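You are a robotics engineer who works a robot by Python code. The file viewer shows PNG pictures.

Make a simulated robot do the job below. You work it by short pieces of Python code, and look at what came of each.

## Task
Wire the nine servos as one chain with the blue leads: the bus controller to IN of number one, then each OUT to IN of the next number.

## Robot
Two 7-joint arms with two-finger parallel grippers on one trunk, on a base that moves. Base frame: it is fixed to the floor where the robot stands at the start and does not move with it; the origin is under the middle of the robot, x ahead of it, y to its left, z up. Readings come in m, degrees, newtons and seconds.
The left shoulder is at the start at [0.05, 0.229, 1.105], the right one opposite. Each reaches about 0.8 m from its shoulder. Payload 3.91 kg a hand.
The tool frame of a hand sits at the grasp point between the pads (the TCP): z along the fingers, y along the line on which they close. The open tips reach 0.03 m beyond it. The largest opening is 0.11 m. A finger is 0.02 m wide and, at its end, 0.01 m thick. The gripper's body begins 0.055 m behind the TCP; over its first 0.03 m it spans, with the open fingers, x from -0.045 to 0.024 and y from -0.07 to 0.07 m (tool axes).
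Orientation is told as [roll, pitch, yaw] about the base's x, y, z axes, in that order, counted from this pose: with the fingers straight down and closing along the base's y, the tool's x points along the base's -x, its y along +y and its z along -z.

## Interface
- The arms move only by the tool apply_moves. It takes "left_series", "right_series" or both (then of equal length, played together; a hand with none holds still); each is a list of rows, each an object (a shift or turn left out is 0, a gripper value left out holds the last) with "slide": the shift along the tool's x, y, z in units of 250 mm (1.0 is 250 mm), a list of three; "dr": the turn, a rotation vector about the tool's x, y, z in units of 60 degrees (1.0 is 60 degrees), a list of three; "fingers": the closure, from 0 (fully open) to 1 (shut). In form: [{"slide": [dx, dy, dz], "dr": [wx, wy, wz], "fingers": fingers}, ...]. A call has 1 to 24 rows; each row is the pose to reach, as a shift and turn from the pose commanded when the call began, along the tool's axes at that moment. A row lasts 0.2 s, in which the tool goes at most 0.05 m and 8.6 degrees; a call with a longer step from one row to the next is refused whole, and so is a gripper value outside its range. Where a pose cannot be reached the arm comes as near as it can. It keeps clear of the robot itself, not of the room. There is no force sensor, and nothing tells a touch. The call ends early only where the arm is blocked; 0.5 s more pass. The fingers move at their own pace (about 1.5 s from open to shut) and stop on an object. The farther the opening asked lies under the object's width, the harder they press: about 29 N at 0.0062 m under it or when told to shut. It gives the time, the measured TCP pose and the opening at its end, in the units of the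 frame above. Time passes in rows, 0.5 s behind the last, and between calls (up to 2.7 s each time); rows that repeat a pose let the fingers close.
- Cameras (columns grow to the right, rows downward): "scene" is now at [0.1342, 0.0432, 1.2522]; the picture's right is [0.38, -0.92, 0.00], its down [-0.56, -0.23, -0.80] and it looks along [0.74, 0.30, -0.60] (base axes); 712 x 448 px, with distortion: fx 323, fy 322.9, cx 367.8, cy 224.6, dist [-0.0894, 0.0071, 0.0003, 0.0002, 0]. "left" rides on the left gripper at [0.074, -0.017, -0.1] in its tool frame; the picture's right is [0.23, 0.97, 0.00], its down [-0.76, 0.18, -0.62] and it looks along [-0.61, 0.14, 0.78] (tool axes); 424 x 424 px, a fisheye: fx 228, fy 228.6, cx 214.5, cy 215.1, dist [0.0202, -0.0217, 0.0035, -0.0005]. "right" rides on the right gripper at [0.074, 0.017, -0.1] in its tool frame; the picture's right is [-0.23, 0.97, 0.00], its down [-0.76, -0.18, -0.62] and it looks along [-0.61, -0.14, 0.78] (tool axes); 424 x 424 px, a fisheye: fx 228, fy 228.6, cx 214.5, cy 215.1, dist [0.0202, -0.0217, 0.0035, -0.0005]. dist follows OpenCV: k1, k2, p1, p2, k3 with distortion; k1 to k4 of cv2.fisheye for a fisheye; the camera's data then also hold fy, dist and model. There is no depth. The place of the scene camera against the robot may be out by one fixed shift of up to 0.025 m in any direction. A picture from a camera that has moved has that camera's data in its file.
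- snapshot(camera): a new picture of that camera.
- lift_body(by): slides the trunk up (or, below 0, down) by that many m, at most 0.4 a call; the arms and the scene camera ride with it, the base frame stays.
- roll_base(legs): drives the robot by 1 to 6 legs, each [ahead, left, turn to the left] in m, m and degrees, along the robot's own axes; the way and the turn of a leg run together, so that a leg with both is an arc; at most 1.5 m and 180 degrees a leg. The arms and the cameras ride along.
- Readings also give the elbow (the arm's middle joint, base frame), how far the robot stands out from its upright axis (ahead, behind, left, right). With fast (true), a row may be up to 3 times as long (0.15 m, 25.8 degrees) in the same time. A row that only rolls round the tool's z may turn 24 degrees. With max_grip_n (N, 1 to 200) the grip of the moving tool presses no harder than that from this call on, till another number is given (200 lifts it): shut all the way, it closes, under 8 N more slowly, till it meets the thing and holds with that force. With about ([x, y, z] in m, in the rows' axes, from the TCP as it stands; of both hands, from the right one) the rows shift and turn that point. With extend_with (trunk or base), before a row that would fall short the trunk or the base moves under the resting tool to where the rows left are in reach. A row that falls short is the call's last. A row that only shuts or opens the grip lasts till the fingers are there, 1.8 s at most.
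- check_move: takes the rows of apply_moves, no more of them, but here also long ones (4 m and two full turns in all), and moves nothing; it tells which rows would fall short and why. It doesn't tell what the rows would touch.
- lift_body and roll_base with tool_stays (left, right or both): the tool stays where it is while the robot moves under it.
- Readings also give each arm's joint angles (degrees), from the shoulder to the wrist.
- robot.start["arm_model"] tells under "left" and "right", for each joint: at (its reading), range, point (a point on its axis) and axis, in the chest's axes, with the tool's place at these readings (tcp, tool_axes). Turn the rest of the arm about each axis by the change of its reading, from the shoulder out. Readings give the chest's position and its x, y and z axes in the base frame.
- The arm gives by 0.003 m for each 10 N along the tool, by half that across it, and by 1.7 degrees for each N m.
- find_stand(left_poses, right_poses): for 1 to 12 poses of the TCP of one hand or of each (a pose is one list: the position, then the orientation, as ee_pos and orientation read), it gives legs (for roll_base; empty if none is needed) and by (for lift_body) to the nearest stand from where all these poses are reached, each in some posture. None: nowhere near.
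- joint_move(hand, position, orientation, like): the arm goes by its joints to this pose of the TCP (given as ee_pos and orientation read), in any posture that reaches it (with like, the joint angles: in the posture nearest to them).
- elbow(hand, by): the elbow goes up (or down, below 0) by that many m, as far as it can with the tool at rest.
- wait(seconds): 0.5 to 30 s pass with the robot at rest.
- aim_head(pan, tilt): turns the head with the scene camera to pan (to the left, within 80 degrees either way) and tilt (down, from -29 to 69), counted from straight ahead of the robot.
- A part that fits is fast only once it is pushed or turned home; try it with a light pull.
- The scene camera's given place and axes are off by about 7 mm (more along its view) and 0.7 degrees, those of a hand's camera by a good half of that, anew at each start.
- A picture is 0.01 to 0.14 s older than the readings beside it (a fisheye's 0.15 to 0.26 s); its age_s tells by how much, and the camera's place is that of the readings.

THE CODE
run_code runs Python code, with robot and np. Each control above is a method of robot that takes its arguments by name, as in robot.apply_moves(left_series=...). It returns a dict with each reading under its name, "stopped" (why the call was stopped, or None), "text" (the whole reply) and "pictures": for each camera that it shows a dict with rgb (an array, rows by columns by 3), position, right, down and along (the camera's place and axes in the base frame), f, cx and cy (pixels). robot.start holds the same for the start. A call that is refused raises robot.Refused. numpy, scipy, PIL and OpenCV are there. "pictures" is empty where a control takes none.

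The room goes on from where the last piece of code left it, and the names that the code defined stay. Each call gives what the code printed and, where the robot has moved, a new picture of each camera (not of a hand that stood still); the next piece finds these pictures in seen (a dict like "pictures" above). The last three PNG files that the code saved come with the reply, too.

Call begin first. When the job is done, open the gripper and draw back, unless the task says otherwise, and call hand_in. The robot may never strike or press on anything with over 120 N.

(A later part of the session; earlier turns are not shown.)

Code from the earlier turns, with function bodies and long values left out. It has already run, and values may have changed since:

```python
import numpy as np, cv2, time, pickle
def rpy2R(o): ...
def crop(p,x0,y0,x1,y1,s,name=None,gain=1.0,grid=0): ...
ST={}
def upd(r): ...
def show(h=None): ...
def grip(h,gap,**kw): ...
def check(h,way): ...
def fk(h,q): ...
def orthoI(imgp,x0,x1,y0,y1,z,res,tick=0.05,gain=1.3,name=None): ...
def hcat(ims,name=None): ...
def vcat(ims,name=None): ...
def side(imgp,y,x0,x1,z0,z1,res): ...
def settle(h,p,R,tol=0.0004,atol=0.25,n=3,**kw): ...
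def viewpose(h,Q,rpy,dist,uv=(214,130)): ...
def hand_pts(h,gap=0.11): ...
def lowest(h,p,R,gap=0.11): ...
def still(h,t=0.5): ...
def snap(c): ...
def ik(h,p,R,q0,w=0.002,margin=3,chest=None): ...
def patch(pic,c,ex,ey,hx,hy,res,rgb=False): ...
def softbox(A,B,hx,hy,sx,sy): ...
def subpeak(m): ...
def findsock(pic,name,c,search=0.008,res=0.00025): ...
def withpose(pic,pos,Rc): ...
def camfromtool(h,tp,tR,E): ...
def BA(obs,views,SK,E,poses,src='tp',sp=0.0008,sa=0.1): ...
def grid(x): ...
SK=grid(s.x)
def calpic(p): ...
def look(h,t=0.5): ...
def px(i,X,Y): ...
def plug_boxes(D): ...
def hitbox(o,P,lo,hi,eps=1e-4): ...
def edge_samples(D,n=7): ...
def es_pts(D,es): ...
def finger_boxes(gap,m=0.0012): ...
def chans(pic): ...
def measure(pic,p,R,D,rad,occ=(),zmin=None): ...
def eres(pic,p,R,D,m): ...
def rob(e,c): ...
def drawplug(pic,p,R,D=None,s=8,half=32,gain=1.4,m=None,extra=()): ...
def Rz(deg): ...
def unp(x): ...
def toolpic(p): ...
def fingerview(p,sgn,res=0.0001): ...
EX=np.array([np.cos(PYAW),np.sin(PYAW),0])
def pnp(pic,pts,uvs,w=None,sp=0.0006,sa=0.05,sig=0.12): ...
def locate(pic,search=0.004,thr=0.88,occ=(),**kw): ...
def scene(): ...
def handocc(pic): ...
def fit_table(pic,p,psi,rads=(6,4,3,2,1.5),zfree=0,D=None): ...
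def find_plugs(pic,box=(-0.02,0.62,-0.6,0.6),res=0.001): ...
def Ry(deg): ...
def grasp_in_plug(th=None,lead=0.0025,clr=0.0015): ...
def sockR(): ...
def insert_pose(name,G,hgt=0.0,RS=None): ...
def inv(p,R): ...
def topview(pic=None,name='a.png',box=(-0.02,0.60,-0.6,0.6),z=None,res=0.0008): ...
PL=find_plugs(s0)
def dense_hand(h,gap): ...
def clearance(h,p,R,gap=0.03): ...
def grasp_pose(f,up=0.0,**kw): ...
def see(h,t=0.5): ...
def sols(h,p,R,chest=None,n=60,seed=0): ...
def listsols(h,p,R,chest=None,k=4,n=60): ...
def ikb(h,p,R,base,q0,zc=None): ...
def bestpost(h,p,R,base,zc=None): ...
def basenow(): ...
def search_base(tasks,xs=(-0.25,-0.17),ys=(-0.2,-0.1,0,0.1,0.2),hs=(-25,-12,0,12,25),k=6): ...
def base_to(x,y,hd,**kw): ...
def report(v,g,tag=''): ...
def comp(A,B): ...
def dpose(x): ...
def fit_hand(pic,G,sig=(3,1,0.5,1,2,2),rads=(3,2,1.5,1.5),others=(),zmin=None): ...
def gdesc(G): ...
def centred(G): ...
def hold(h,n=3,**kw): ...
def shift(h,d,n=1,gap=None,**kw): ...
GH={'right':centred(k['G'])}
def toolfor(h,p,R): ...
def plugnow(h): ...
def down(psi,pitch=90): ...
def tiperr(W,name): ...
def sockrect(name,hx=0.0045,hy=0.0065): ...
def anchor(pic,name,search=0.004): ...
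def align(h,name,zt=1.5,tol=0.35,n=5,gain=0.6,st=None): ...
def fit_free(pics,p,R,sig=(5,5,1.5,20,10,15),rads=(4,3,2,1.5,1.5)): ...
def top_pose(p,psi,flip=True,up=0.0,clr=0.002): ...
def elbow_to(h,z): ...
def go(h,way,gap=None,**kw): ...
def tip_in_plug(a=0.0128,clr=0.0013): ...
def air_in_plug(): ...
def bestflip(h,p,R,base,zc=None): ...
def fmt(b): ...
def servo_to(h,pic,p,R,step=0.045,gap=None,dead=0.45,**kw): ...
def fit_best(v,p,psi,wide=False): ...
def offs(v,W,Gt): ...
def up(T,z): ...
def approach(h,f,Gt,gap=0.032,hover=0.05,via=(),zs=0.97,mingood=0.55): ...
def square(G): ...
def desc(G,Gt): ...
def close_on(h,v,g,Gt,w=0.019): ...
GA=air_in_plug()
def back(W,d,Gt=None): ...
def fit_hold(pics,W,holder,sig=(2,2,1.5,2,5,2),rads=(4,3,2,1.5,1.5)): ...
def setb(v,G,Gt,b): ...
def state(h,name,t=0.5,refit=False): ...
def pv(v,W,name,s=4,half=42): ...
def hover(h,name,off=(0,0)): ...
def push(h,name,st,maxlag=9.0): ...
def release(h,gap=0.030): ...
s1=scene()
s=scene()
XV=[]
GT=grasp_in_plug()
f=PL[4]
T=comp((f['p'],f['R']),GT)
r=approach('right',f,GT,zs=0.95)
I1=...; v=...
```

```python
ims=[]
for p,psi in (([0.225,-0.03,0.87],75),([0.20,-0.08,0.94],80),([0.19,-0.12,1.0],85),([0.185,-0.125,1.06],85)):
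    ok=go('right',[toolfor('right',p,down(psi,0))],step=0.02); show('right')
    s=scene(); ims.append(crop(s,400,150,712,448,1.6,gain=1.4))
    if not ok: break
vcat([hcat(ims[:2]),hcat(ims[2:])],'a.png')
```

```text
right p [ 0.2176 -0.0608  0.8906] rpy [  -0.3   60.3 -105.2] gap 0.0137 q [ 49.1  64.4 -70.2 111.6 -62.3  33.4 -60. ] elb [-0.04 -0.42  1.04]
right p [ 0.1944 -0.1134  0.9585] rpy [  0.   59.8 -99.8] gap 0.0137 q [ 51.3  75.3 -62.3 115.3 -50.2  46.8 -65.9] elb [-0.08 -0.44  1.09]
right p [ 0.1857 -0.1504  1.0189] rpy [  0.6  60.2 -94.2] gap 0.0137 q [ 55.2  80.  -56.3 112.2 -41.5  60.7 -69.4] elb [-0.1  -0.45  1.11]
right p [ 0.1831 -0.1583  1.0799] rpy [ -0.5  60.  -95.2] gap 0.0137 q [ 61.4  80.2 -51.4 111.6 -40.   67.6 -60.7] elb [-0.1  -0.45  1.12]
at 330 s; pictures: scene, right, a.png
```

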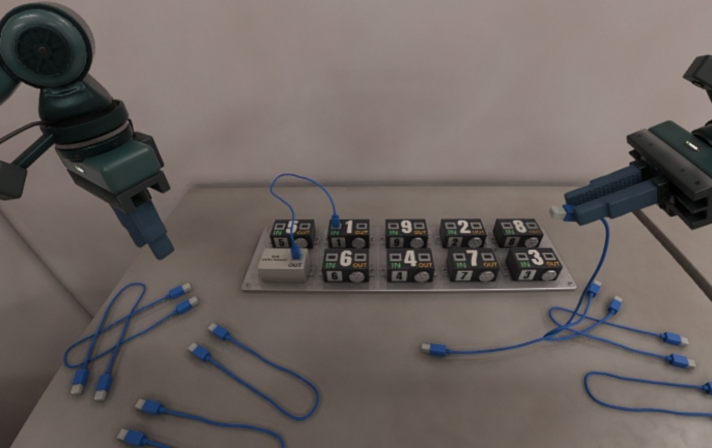

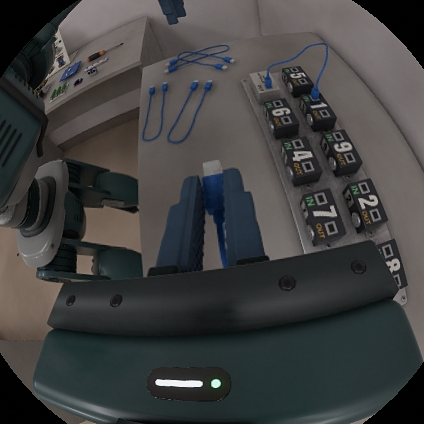

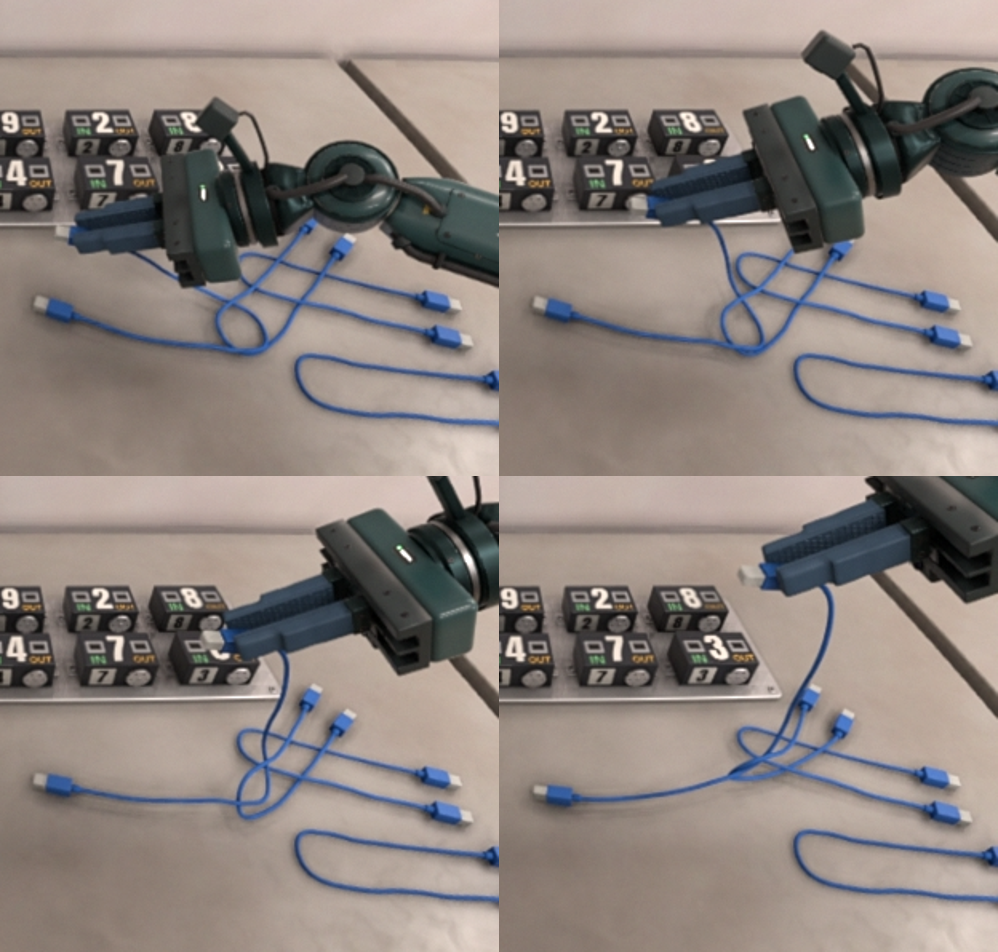

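```python
ims=[]
for p,psi in (([0.19,-0.14,1.11],85),([0.20,-0.15,1.16],85),([0.21,-0.155,1.21],85)):
    ok=go('right',[toolfor('right',p,down(psi,0))],step=0.015); show('right')
    s=scene(); ims.append(crop(s,420,120,712,420,2,gain=1.4))
    if not ok: break
hcat(ims,'a.png')
```

```text
right p [ 0.1857 -0.1728  1.1305] rpy [  0.6  60.  -94.2] gap 0.0137 q [ 66.8  78.7 -47.5 107.7 -39.1  74.5 -55.4] elb [-0.09 -0.45  1.12]
right p [ 0.199  -0.1821  1.1772] rpy [ -0.5  60.  -95.1] gap 0.0137 q [ 73.9  73.  -44.9 100.4 -40.5  82.6 -48.7] elb [-0.06 -0.44  1.12]
right p [ 0.2069 -0.1878  1.2306] rpy [  0.2  60.  -94.9] gap 0.0137 q [ 82.2  67.2 -43.3  93.2 -42.3  89.5 -42.3] elb [-0.03 -0.43  1.13]
at 335 s; pictures: scene, right, a.png
```

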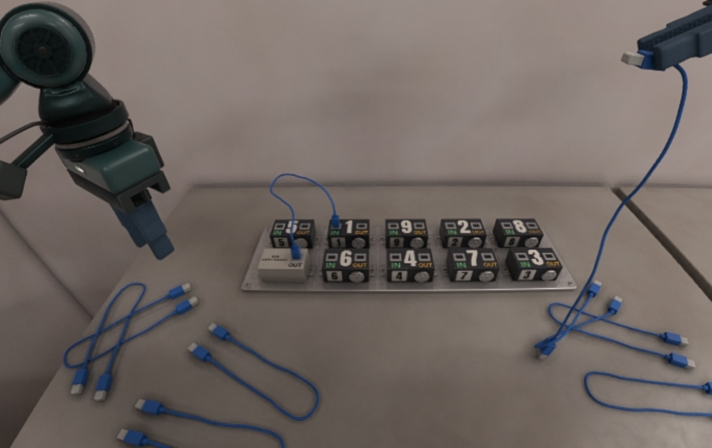

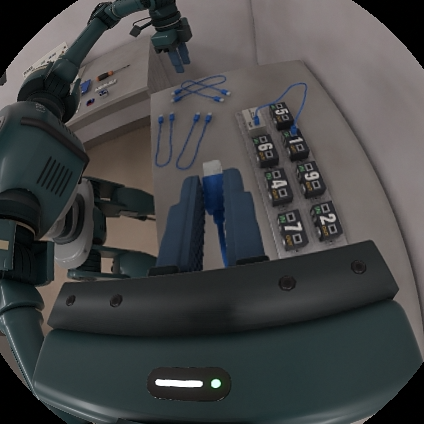

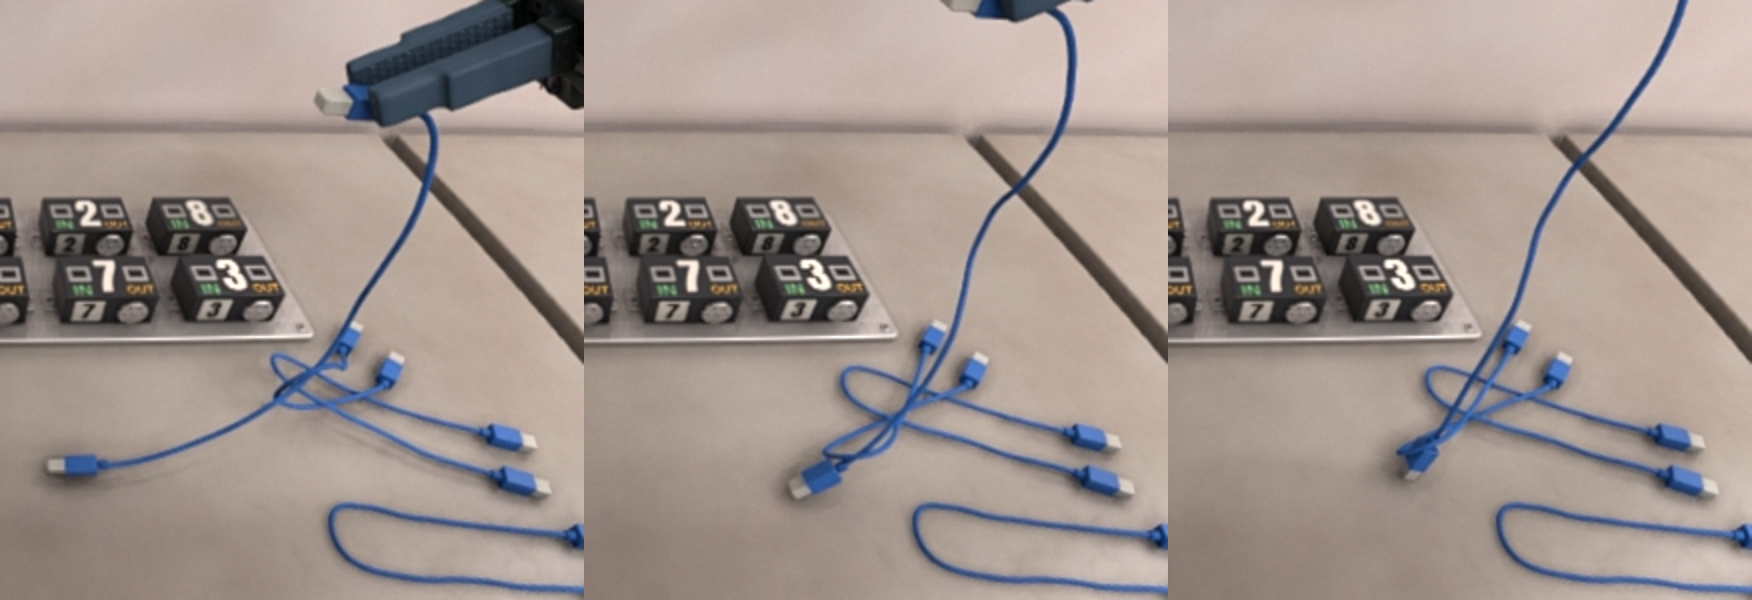

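```python
ok=go('left',[([0.18,0.12,1.0],[0,-10,-70]),([0.16,-0.06,0.89],[0,-30,-85])],gap=0.06); show('left')
vl=see('left'); s=scene()
hcat([crop(vl,130,60,300,230,4.5,gain=1.5),crop(s,510,270,640,380,6,gain=1.5)],'a.png')
```

```text
left p [ 0.158  -0.059   0.8936] rpy [  0.  -30.2 -85.2] gap 0.0597 q [ 83.8   8.  -97.7 100.3  77.4 -52.9   9.8] elb [0.15 0.33 1.1 ]
at 341 s; pictures: scene, left, a.png
```

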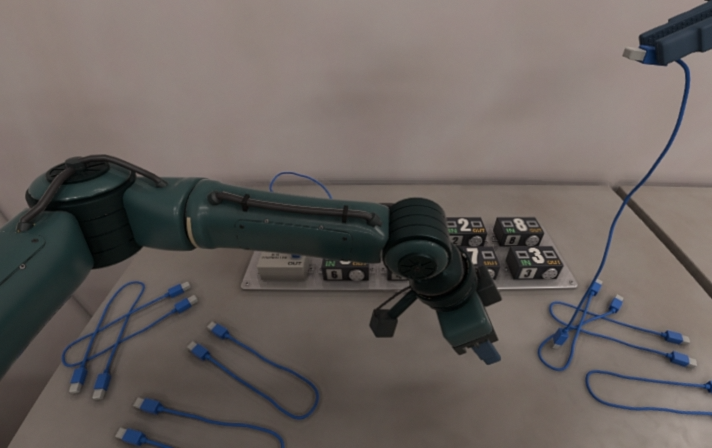

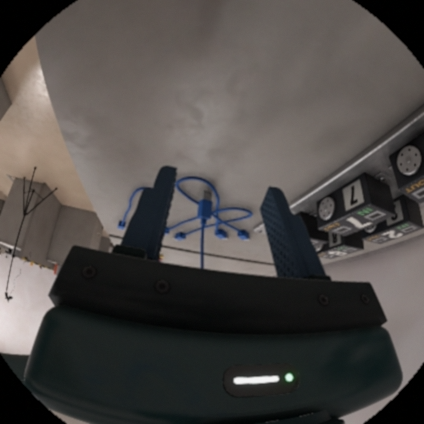

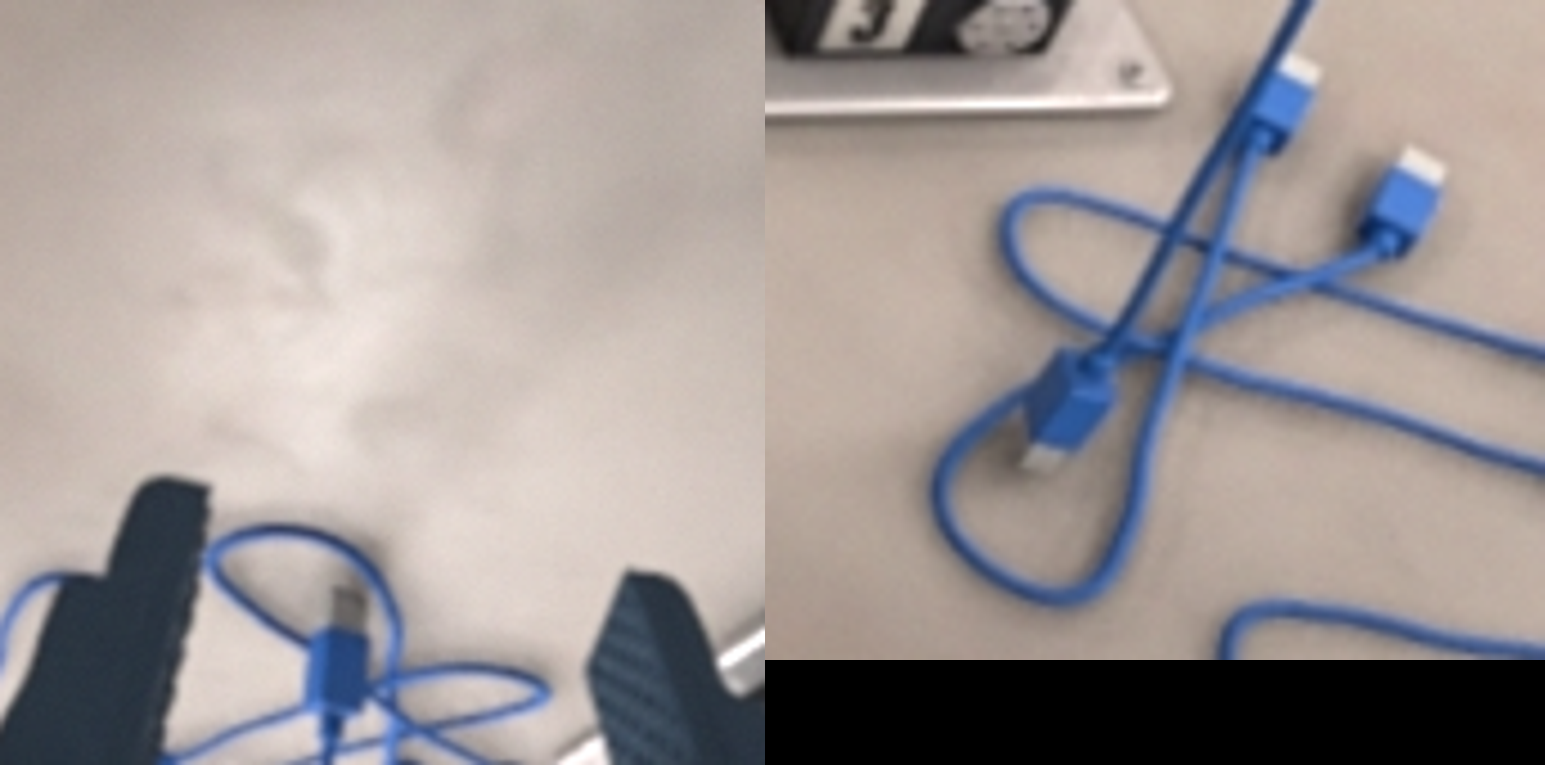

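```python
go('left',[([0.18,0.10,1.0],[0,-10,-70]),([0.17,0.40,1.02],[0,0,-60])],gap=0.032)
ok=go('right',[toolfor('right',[0.21,-0.155,1.255],down(85,0))],step=0.015)
s=scene(); I1=crop(s,420,120,712,420,2,gain=1.4)
way=[toolfor('right',[0.21,0.05,1.255],down(95,15)),toolfor('right',[0.21,0.16,1.25],down(95,20))]
print(check('right',way))
hcat([I1],'a.png')
```

```text
off at 1 [-0.0063 -0.002  -0.0052] [-0.4223  0.3341  0.3009] []
every row is in reach
at 347 s; pictures: scene, right, left, a.png
```

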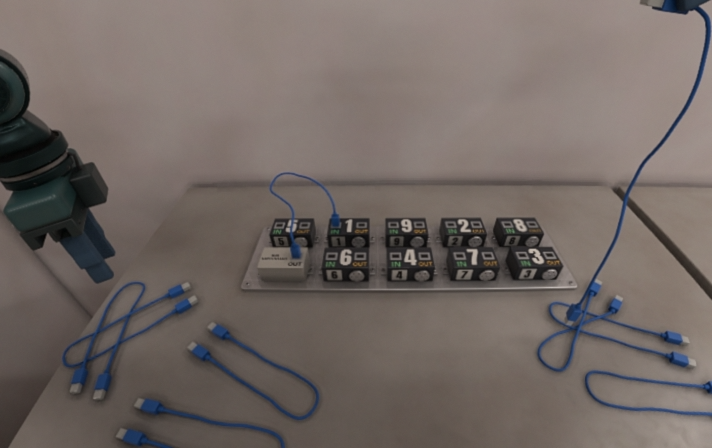

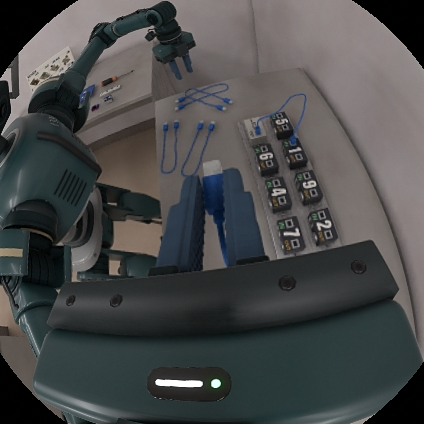

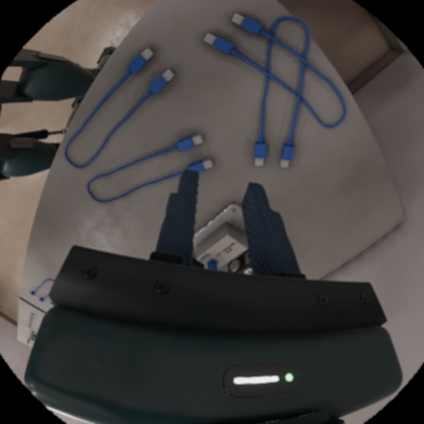

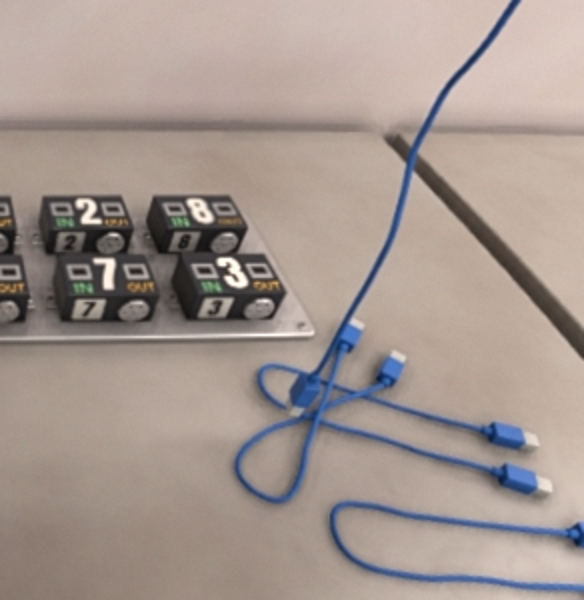

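```python
ok=go('right',[toolfor('right',[0.21,0.05,1.255],down(90,0)),toolfor('right',[0.21,0.18,1.255],down(90,0))],step=0.02); show('right')
upd(robot.wait(seconds=2))
ims=[]
if ok:
  for p,pit in (([0.21,0.175,1.205],0),([0.21,0.11,1.15],5),([0.21,0.02,1.05],10),([0.21,-0.07,0.96],15)):
    ok=go('right',[toolfor('right',p,down(95,pit))],step=0.015)
    s=scene(); ims.append(crop(s,250,0,650,448,1,gain=1.4))
    if not ok: break
hcat(ims,'a.png'); show('right')
for f in find_plugs(s,box=(0.05,0.3,-0.1,0.3)): print(f['p'],round(f['psi'],1),round(f['good'],2))
```

```text
right p [0.2103 0.1467 1.2755] rpy [  0.1  60.1 -89.7] gap 0.0137 q [102.6  23.1 -62.2  89.8 -60.3  64.1 -15.8] elb [ 0.12 -0.25  1.21]
right p [ 0.2126 -0.0983  0.9883] rpy [ -0.4  44.6 -85.3] gap 0.0137 q [ 69.   62.6 -65.9 107.2 -61.1  71.3 -56.5] elb [-0.01 -0.41  1.09]
[0.2014 0.0681 0.8064] 61.2 0.79
at 363 s; pictures: scene, right, a.png
```

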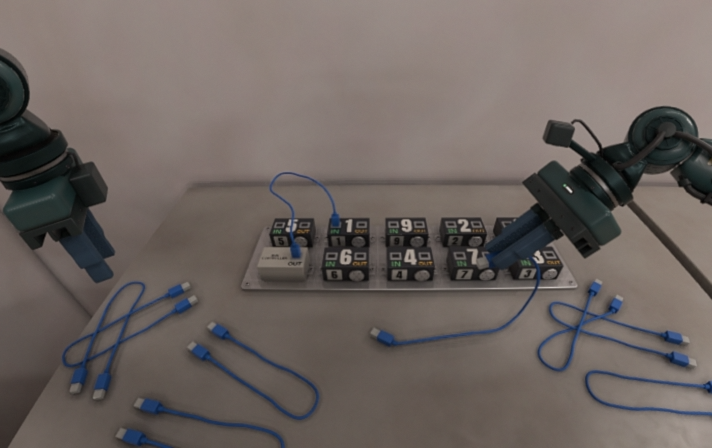

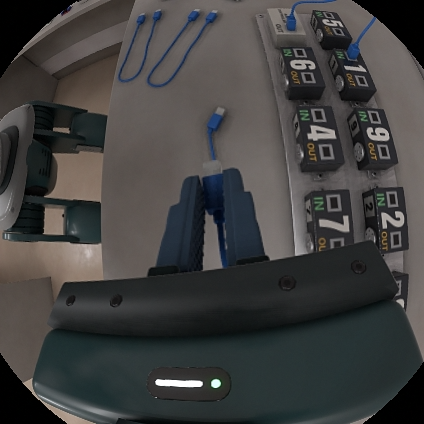

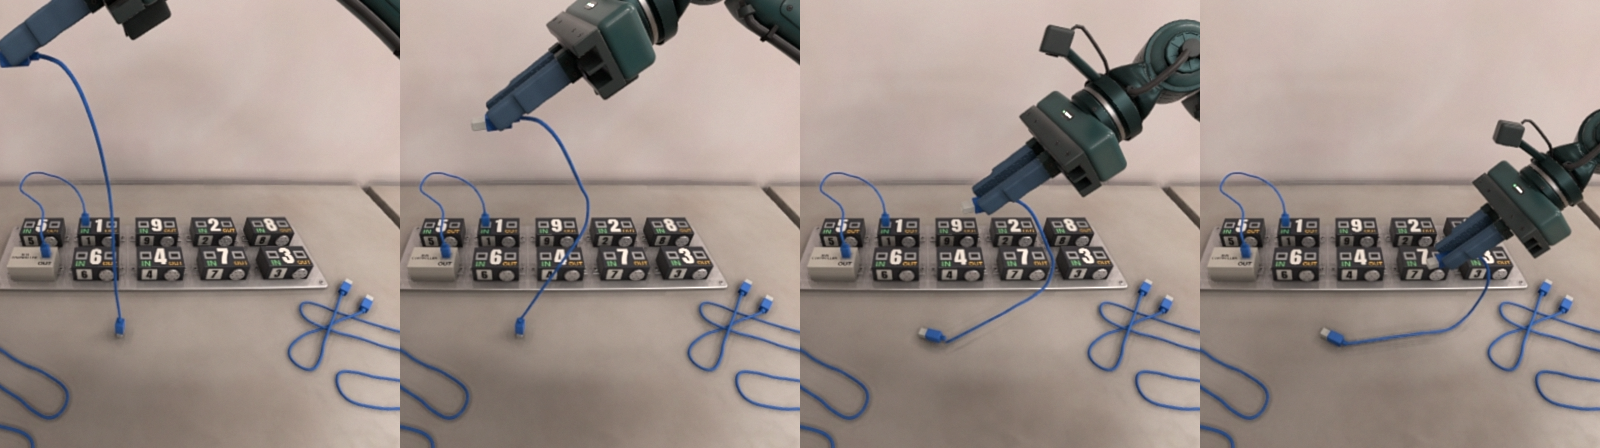

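```python
GP=tip_in_plug()
f=find_plugs(s,box=(0.05,0.3,-0.1,0.3))[0]
print(fmt(bestflip('left',*comp((f['p'],f['R']),GP),basenow())))
r=approach('left',f,GP,zs=0.93,via=[([0.2,0.25,0.98],rpy2R([0,0,-100]))]); show('left')
if r:
    v,g=r; I1=drawplug(v,g['p'],g['R'],half=40)
    v,k=close_on('left',v,g,GP,0.016); hcat([I1,drawplug(v,*k['W'],half=40,m=k['m'])],'a.png')
```

```text
(35, [79, 14, -98, 93, 79, -80, -39])
hover 11 [0.2006 0.0678 0.8064] 60.2 0.63
 at 0.014 6 [0.2008 0.0678 0.8064] 59.9 0.63 [-0.1  0.2 13.1  0.1  0.3  0.1]
 at 0.0 2 [0.2008 0.0677 0.8064] 60.0 0.67 [-0.1  0.2  0.7  0.1  0.3  0. ]
left p [0.2065 0.0779 0.8308] rpy [   0.    -0.4 -120. ] gap 0.0319 q [  82.2   13.3 -103.1   92.3   81.8  -75.4  -39.1] elb [0.14 0.36 1.1 ]
closed gap 0.0106 in hand [ 0.41 -0.19 -0.71  0.03 -0.02  0.24] 0.71
at 372 s; pictures: scene, left, a.png
```

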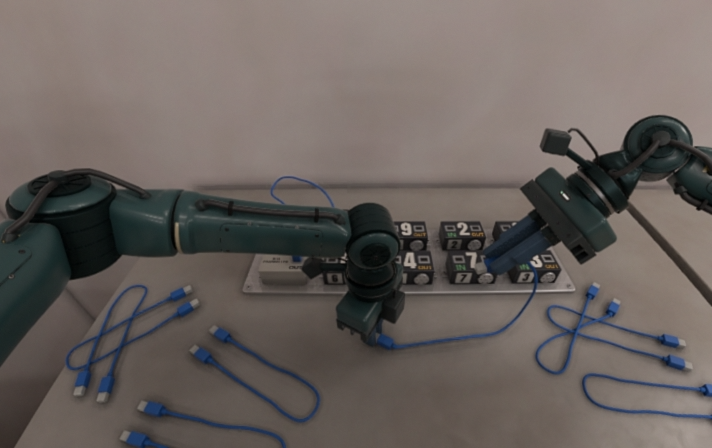

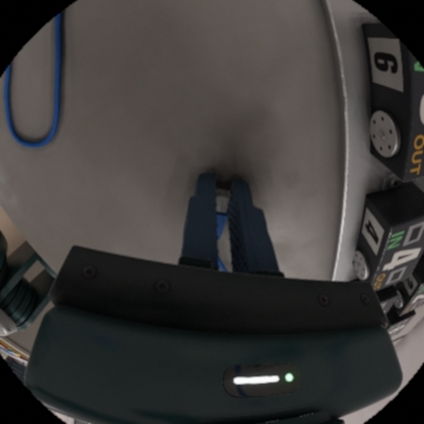

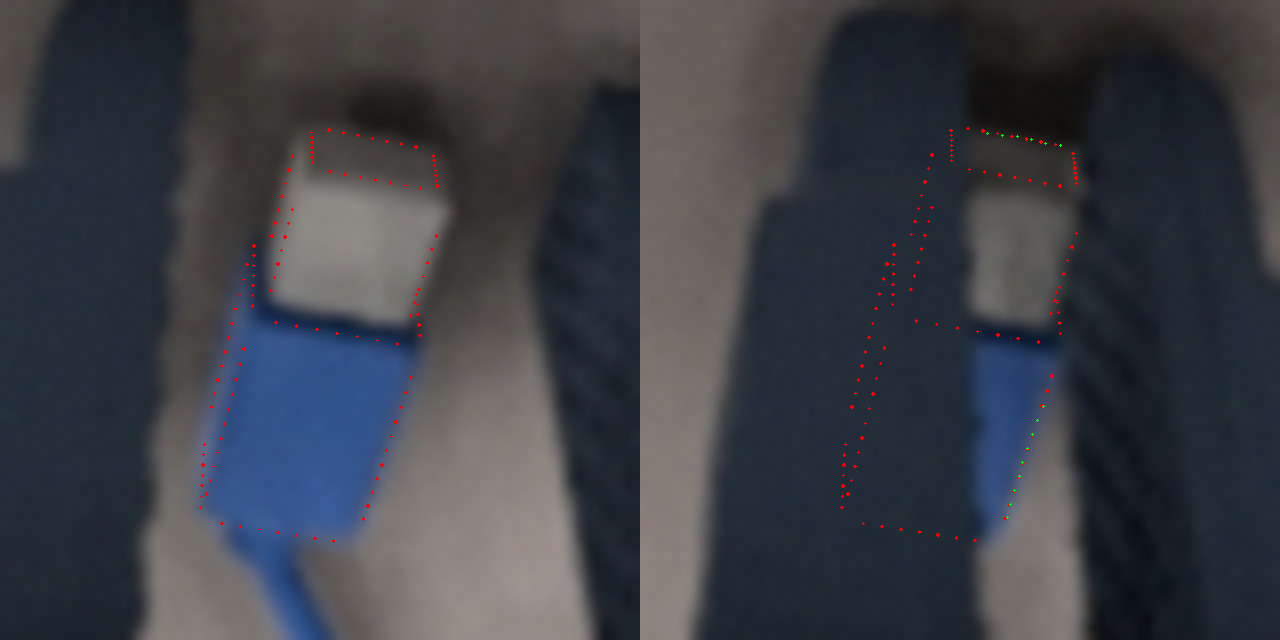

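```python
def stereo_b(h,Gt,extra=None):
    v=see(h); s=extra or scene()
    k=fit_hand(v,GH[h],sig=(2,.4,1.5,.5,2,.7),others=[s]); k1=fit_hand(v,GH[h],sig=(2,.4,1.5,.5,2,.7))
    print('prior',desc(GH[h],Gt),'\nmono',desc(k1['G'],Gt),round(k1['good'],2),'\nstereo',desc(k['G'],Gt),round(k['good'],2),'loc',v['loc'],s['loc'],'pts',len(k['ms'][1]))
    return v,k,hcat([drawplug(v,*k['W'],m=k['m'],half=35,s=6),drawplug(s,*k['W'],m=k['ms'][1],half=21,s=10)])
v,k,I=stereo_b('right',GT)
go('left',[toolfor('left',[0.20,0.08,0.85],down(70,0)),toolfor('left',[0.25,0.13,0.90],down(120,20))],step=0.025)
go('right',[toolfor('right',[0.19,-0.09,0.97],down(130,60)),toolfor('right',[0.20,-0.10,0.96],down(179))],step=0.025)
s1=scene()
go('right',[toolfor('right',[0.33,-0.09,0.94],down(179))],step=0.025); show()
s2=scene()
vcat([I,hcat([crop(s1,280,150,620,400,2,gain=1.4),crop(s2,280,150,620,400,2,gain=1.4)])],'a.png')
```

```text
prior [ 0.43 -0.15 -0.92 -0.01 -0.01 -0.19] 
mono [ 0.64 -0.22 -1.17 -0.   -0.57 -0.01] 0.65 
stereo [ 0.46 -0.28 -0.94 -0.04 -0.4  -0.08] 0.64 loc 39 21 pts 53
left p [0.2393 0.1447 0.9183] rpy [  0.3 -20.  -60.4] gap 0.0106 q [ 85.3  36.9 -92.6 109.   79.9 -66.8  13.2] elb [0.1  0.48 1.12]
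right p [ 0.3127 -0.0905  0.9708] rpy [  0.1 -29.7  -0.6] gap 0.0137 q [  85.2   44.9  -85.2  110.  -119.9   80.4 -112.7] elb [ 0.07 -0.35  1.12]
at 381 s; pictures: scene, right, left, a.png
```

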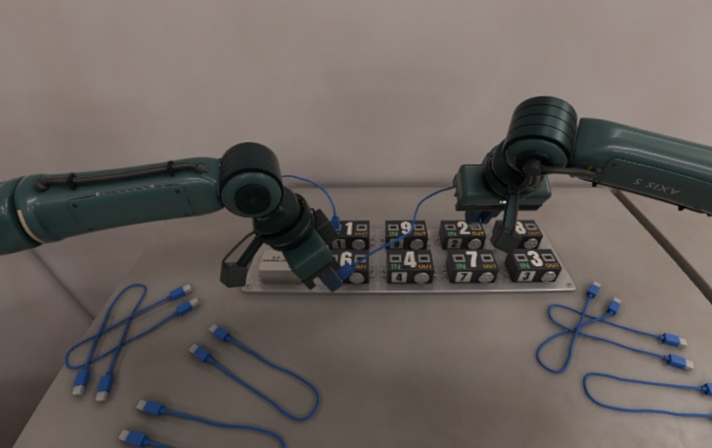

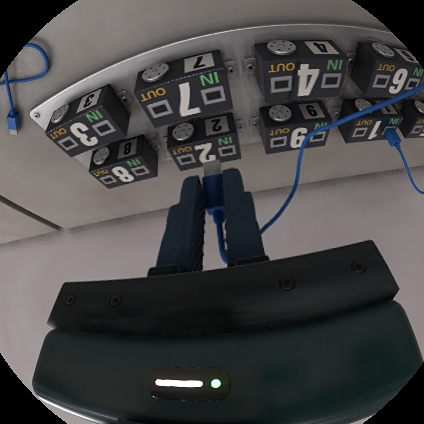

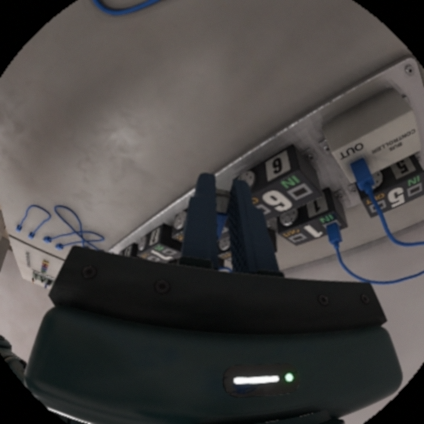

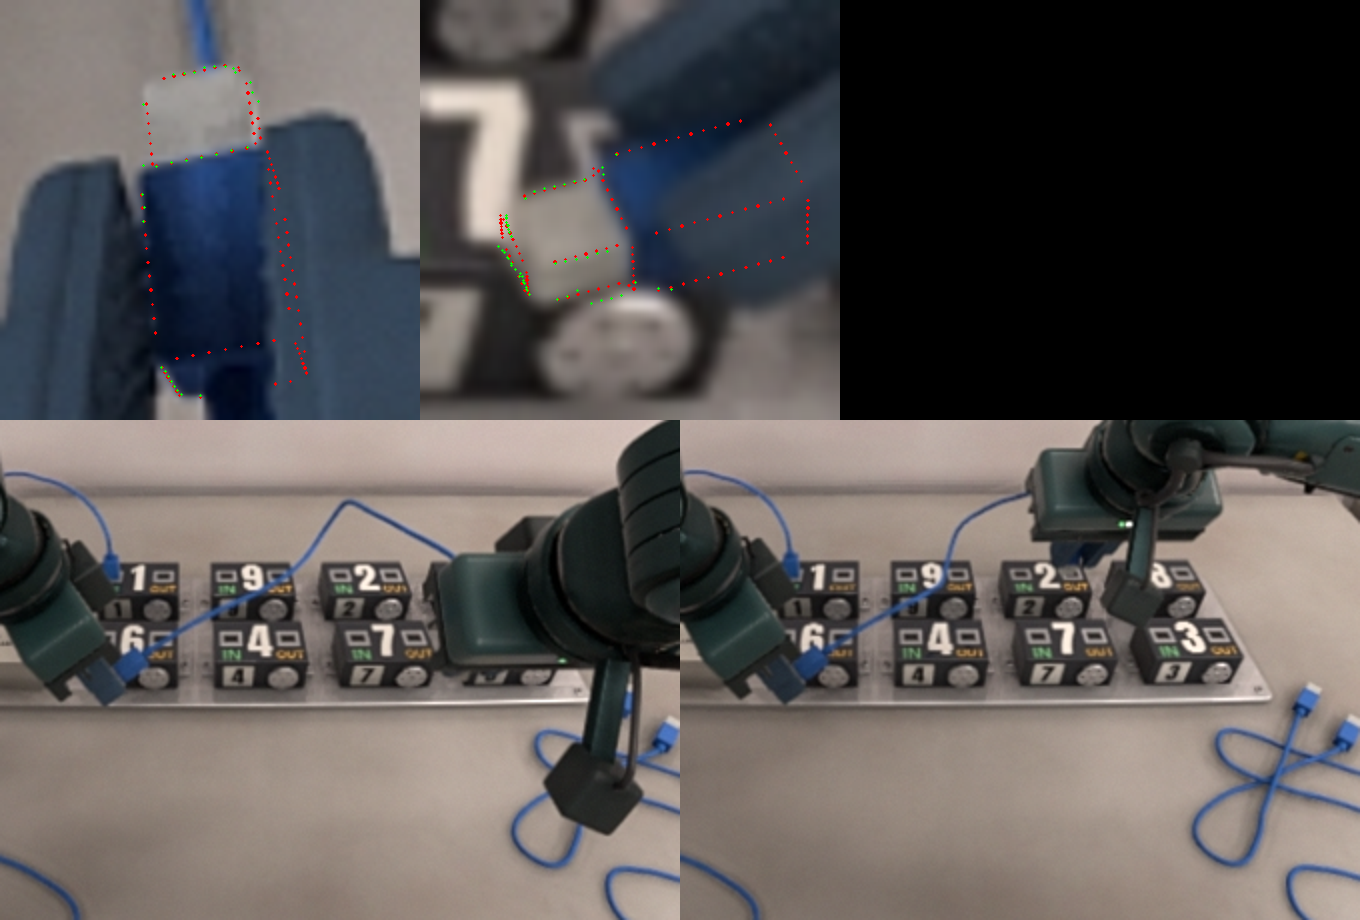

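```python
lib19=r'''
def push(h,name,st,maxlag=9.5):
    v,W,e=st; zc=e[2]; ims=[pv(v,W,name)]; ok=False
    d=zc+4.5; shift(h,[0,0,-d*1e-3],3); zc-=d
    v,W,e=state(h,name,refit=True); ims.append(pv(v,W,name))
    if e[2]-v['slip']>-2.0:
        print('NOT ENTERING'); shift(h,[0,0,d*1e-3],2); hcat(ims,'a.png'); return False
    prev=0
    while True:
        lag=e[2]-zc; dep=e[2]-v['slip']
        if dep<-12.2 and abs(dep-prev)<0.25 and lag>4: ok=True; break
        if lag>maxlag or v['slip']<-2 or zc<-26: break
        prev=dep; d=5.0 if lag<3 and dep>-12 else (2.0 if dep<-12 else 2.7)
        shift(h,[0,0,-d*1e-3],3); zc-=d; v,W,e=state(h,name,refit=True)
    ims.append(pv(v,W,name)); lag=e[2]-zc; print('lag',round(lag,1),'depth',round(dep,2),'home',ok)
    if ok:
        shift(h,[0,0,(lag+2.5)*1e-3],4); v,W,e=state(h,name,refit=True); ims.append(pv(v,W,name))
        ok=abs(e[2]-v['slip']-dep)<0.4; print('holds under a light pull',ok); shift(h,[0,0,-0.0025],2)
    else: shift(h,[0,0,lag*1e-3],3)
    hcat(ims,'a.png'); return ok
'''
open('lib19.py','w').write(lib19); exec(lib19)
GH['right']=k['G']
go('left',[toolfor('left',[0.26,0.09,0.90],down(125,20))],step=0.025)
go('right',[toolfor('right',SK['2i']+[0.0,0,0.075],sockR()),toolfor('right',SK['2i']+[0.0,0,0.045],sockR())],step=0.02)
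st=hover('right','2i')
ok=push('right','2i',st) if st and np.abs(st[2][:2]).max()<0.9 else None; print(ok)
```

```text
loc 17 tip [ 0.33 -0.2  12.09] [ 0.2   0.05 -0.02] gap 0.0137  slip 0.16 good 0.78
  loc 18 tip [-0.84 -0.46  3.12] [ 0.21  0.03 -0.01] gap 0.0137  slip 0.13 good 0.69
  loc 17 tip [ 0.08 -0.42  2.03] [ 0.2   0.09 -0.03] gap 0.0137 
  loc 16 tip [ 0.46 -0.01 -3.24] [ 0.18 -0.08 -0.05] gap 0.0137  slip 0.16 good 0.68
  loc 17 tip [ 0.5   0.22 -6.69] [ 0.19 -0.41 -0.06] gap 0.0137  slip 0.21 good 0.59
  loc 16 tip [ 0.49  0.32 -8.34] [ 0.17 -0.71 -0.11] gap 0.0137  slip 0.19 good 0.54
  loc 17 tip [ 0.53  0.33 -8.92] [ 0.18 -0.84 -0.11] gap 0.0137  slip 0.13 good 0.50
  loc 17 tip [  0.51   0.19 -13.11] [-0.18 -0.56 -0.14] gap 0.0137  slip 0.08 good 0.42
  loc 17 tip [  0.54   0.19 -13.14] [-0.21 -0.53 -0.17] gap 0.0137  slip 0.10 good 0.42
lag 8.8 depth -13.24 home True
  loc 17 tip [  0.38   0.19 -13.1 ] [-0.18  0.57 -0.02] gap 0.0137  slip 0.14 good 0.42
holds under a light pull True
True
at 398 s; pictures: scene, right, left, a.png
```

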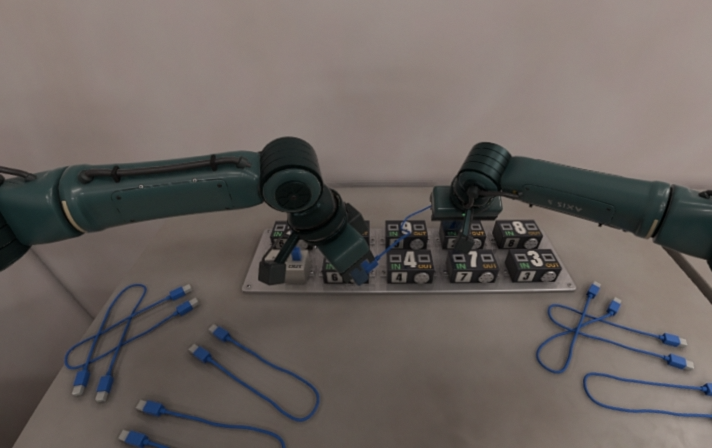

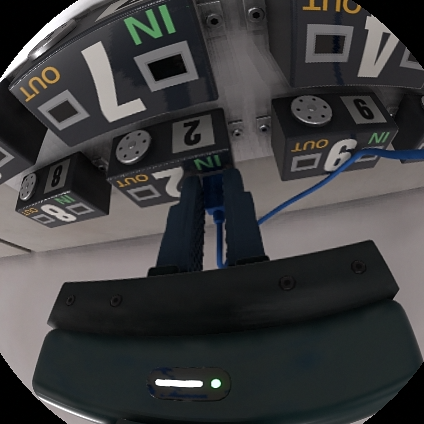

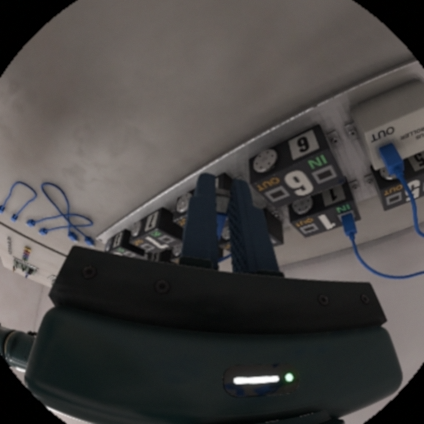

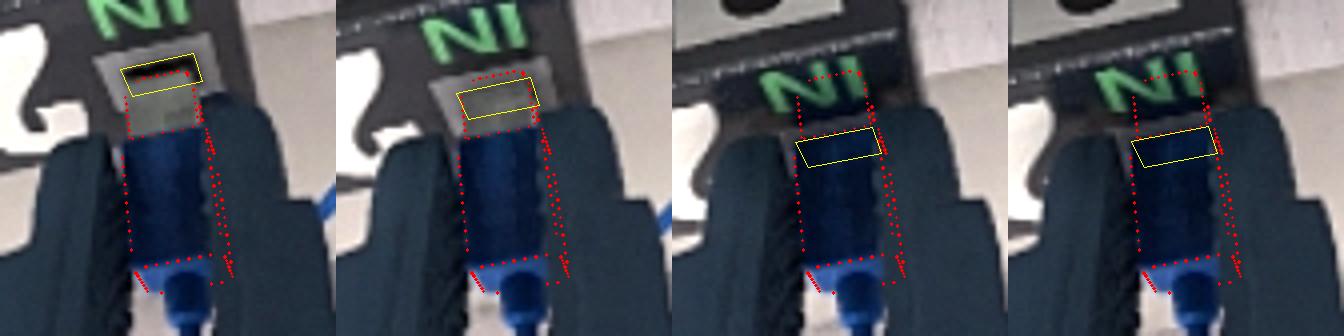

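```python
lib20=r'''
def retreat(h,name=None):
    grip(h,0.030); shift(h,-EX*0.022+[0,0,0.012],3); v=see(h)
    shift(h,-EX*0.04+[0,0,0.04],3); return v
def handover_near(B='right',A='left',via=()):
    vl=see(A); Wl=comp((vl['Tp'],vl['TR']),GH[A])
    if not go(B,list(via)+[back(Wl,0.09),back(Wl,0.045)],gap=0.034): return None
    for d in (0.018,0.0,None):
        v=see(B); vl=see(A); Wl=comp((vl['Tp'],vl['TR']),GH[A]); k=fit_hold([v],Wl,[vl]); o=offs(v,k['W'],GA); print(' hand-over',k['d'],round(k['good'],2),o)
        if k['good']<0.55: drawplug(v,*k['W'],m=k['m'],half=45).save('a.png'); return None
        if d is None: break
        t=check(B,[back(k['W'],d)])
        if 'every' not in t: print(t); return None
        servo_to(B,v,*back(k['W'],d),step=0.01)
    if np.abs(o[:3]).max()>0.7:
        shift(B,-k['W'][1]@(o[:3]*1e-3)*0.85,2)
        v=see(B); vl=see(A); Wl=comp((vl['Tp'],vl['TR']),GH[A]); k=fit_hold([v],Wl,[vl]); print(' hand-over',k['d'],round(k['good'],2),offs(v,k['W'],GA))
    return v,vl,k
def handover_take(v,vl,k,B='right',A='left'):
    Gp=square(comp(inv(v['Tp'],v['TR']),k['W'])); Wp=k['W']; print('prior',desc(Gp,GA)); I0=drawplug(v,*k['W'],m=k['m'],half=40,s=6)
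    grip(B,0.019); grip(B,0)
    if not 0.0128<ST[B]['gap']<0.0148: print('odd gap',ST[B]['gap']); return None
    grip(A,0.032); shift(A,Wp[1]@[0.02,0,0.012],3)
    v=see(B); vl=see(A)
    k1=fit_hand(v,Gp,sig=(1.5,.5,1,.7,2,1)); print('mono',desc(k1['G'],GA),round(k1['good'],2))
    k2=fit_hand(v,Gp,sig=(1.5,.5,1.5,.7,2,1),others=[vl]); print('with left',desc(k2['G'],GA),round(k2['good'],2))
    shift(A,Wp[1]@[0.05,0,0.06],3); GH[B]=k1['G']
    return hcat([I0,drawplug(v,*k2['W'],m=k2['m'],half=40,s=6),drawplug(vl,*k2['W'],m=k2['ms'][1],half=40,s=6)])
'''
open('lib20.py','w').write(lib20); exec(lib20)
v=retreat('right'); I1=crop(v,130,110,300,280,3,gain=1.8)
go('right',[([0.27,-0.14,1.02],[0,-10,-20])])
go('left',[toolfor('left',[0.20,0.06,0.90],down(125,25))],step=0.025)
s=scene(); hcat([I1,crop(s,300,150,560,350,2.5,gain=1.4)],'b.png')
r=handover_near()
if r: drawplug(r[0],*r[2]['W'],m=r[2]['m'],half=45).save('a.png')
```

```text
hand-over [ 0.36  0.43 -0.17  0.47  0.99  0.64] 1.0 [-23.6  -0.7  42.6  -0.6  -0.9  -0.2]
 hand-over [ 0.23  0.45 -0.15  0.01  0.79  0.64] 1.0 [-8.4  1.2 19.4  0.5 -0.  -0.4]
 hand-over [ 0.99  0.99 -1.03  2.31  0.12  1.42] 0.82 [-1.9  0.4  0.8 -2.   0.7 -0.8]
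 hand-over [ 1.07  1.09 -1.01  1.84 -0.44  1.26] 0.87 [ 0.3 -1.1  0.2 -1.5  1.3 -0.6]
at 414 s; pictures: scene, right, left, b.png, a.png
```

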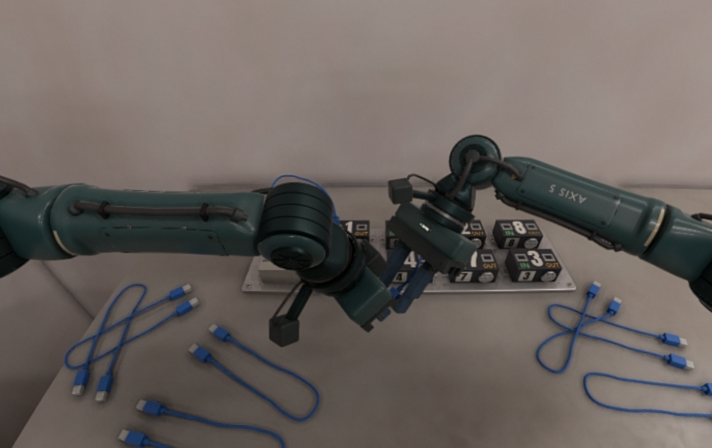

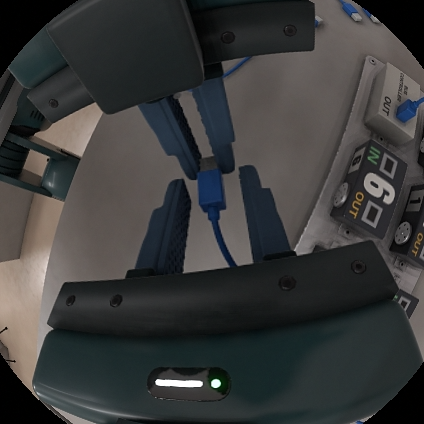

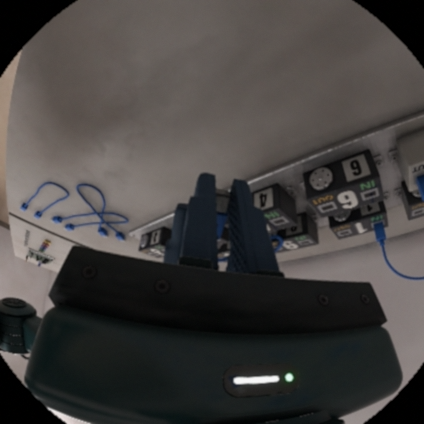

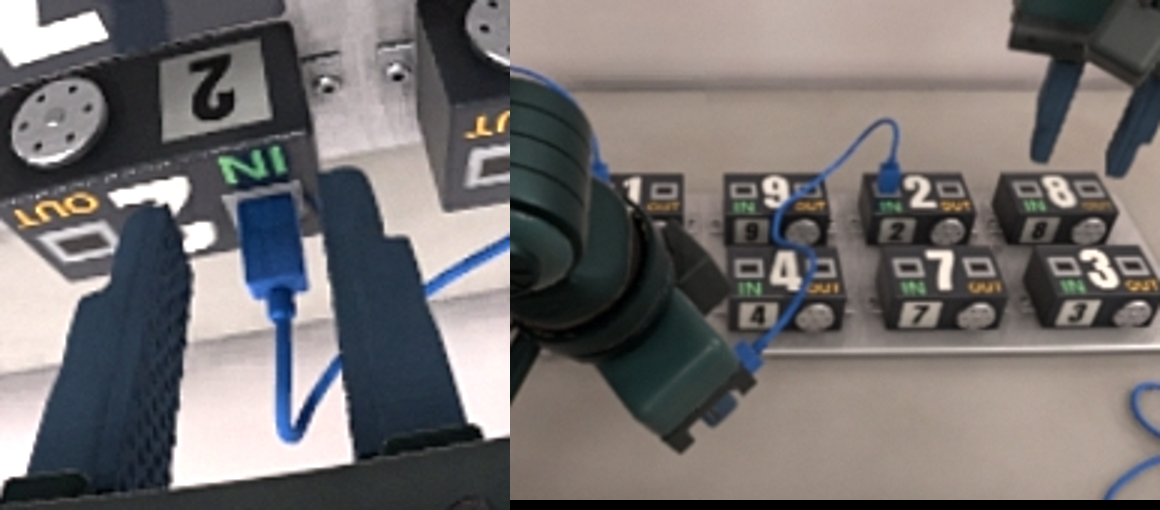

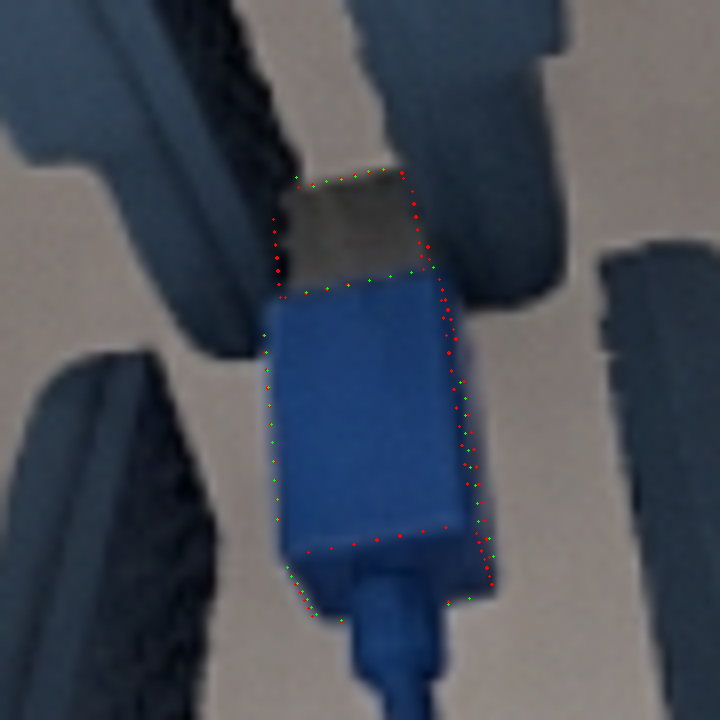

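```python
I=handover_take(*r)
if I:
    go('left',[([0.2,0.36,1.03],[0,0,-40])])
    v,k,I2=stereo_b('right',GA); vcat([I,I2],'a.png')
```

```text
prior [-0.1   0.    0.54  0.   -1.27  0.  ]
mono [-0.11  0.27  0.8   0.   -1.38  0.14] 0.56
with left [-1.21  0.1   2.24  0.   -1.74  0.8 ] 0.6
prior [-0.11  0.27  0.8   0.   -1.38  0.14] 
mono [-0.19  0.35  0.81 -0.01 -1.24  0.09] 0.71 
stereo [-1.34  0.24  2.19  0.   -1.03  0.  ] 0.74 loc 7 36 pts 44
at 421 s; pictures: scene, right, left, a.png
```

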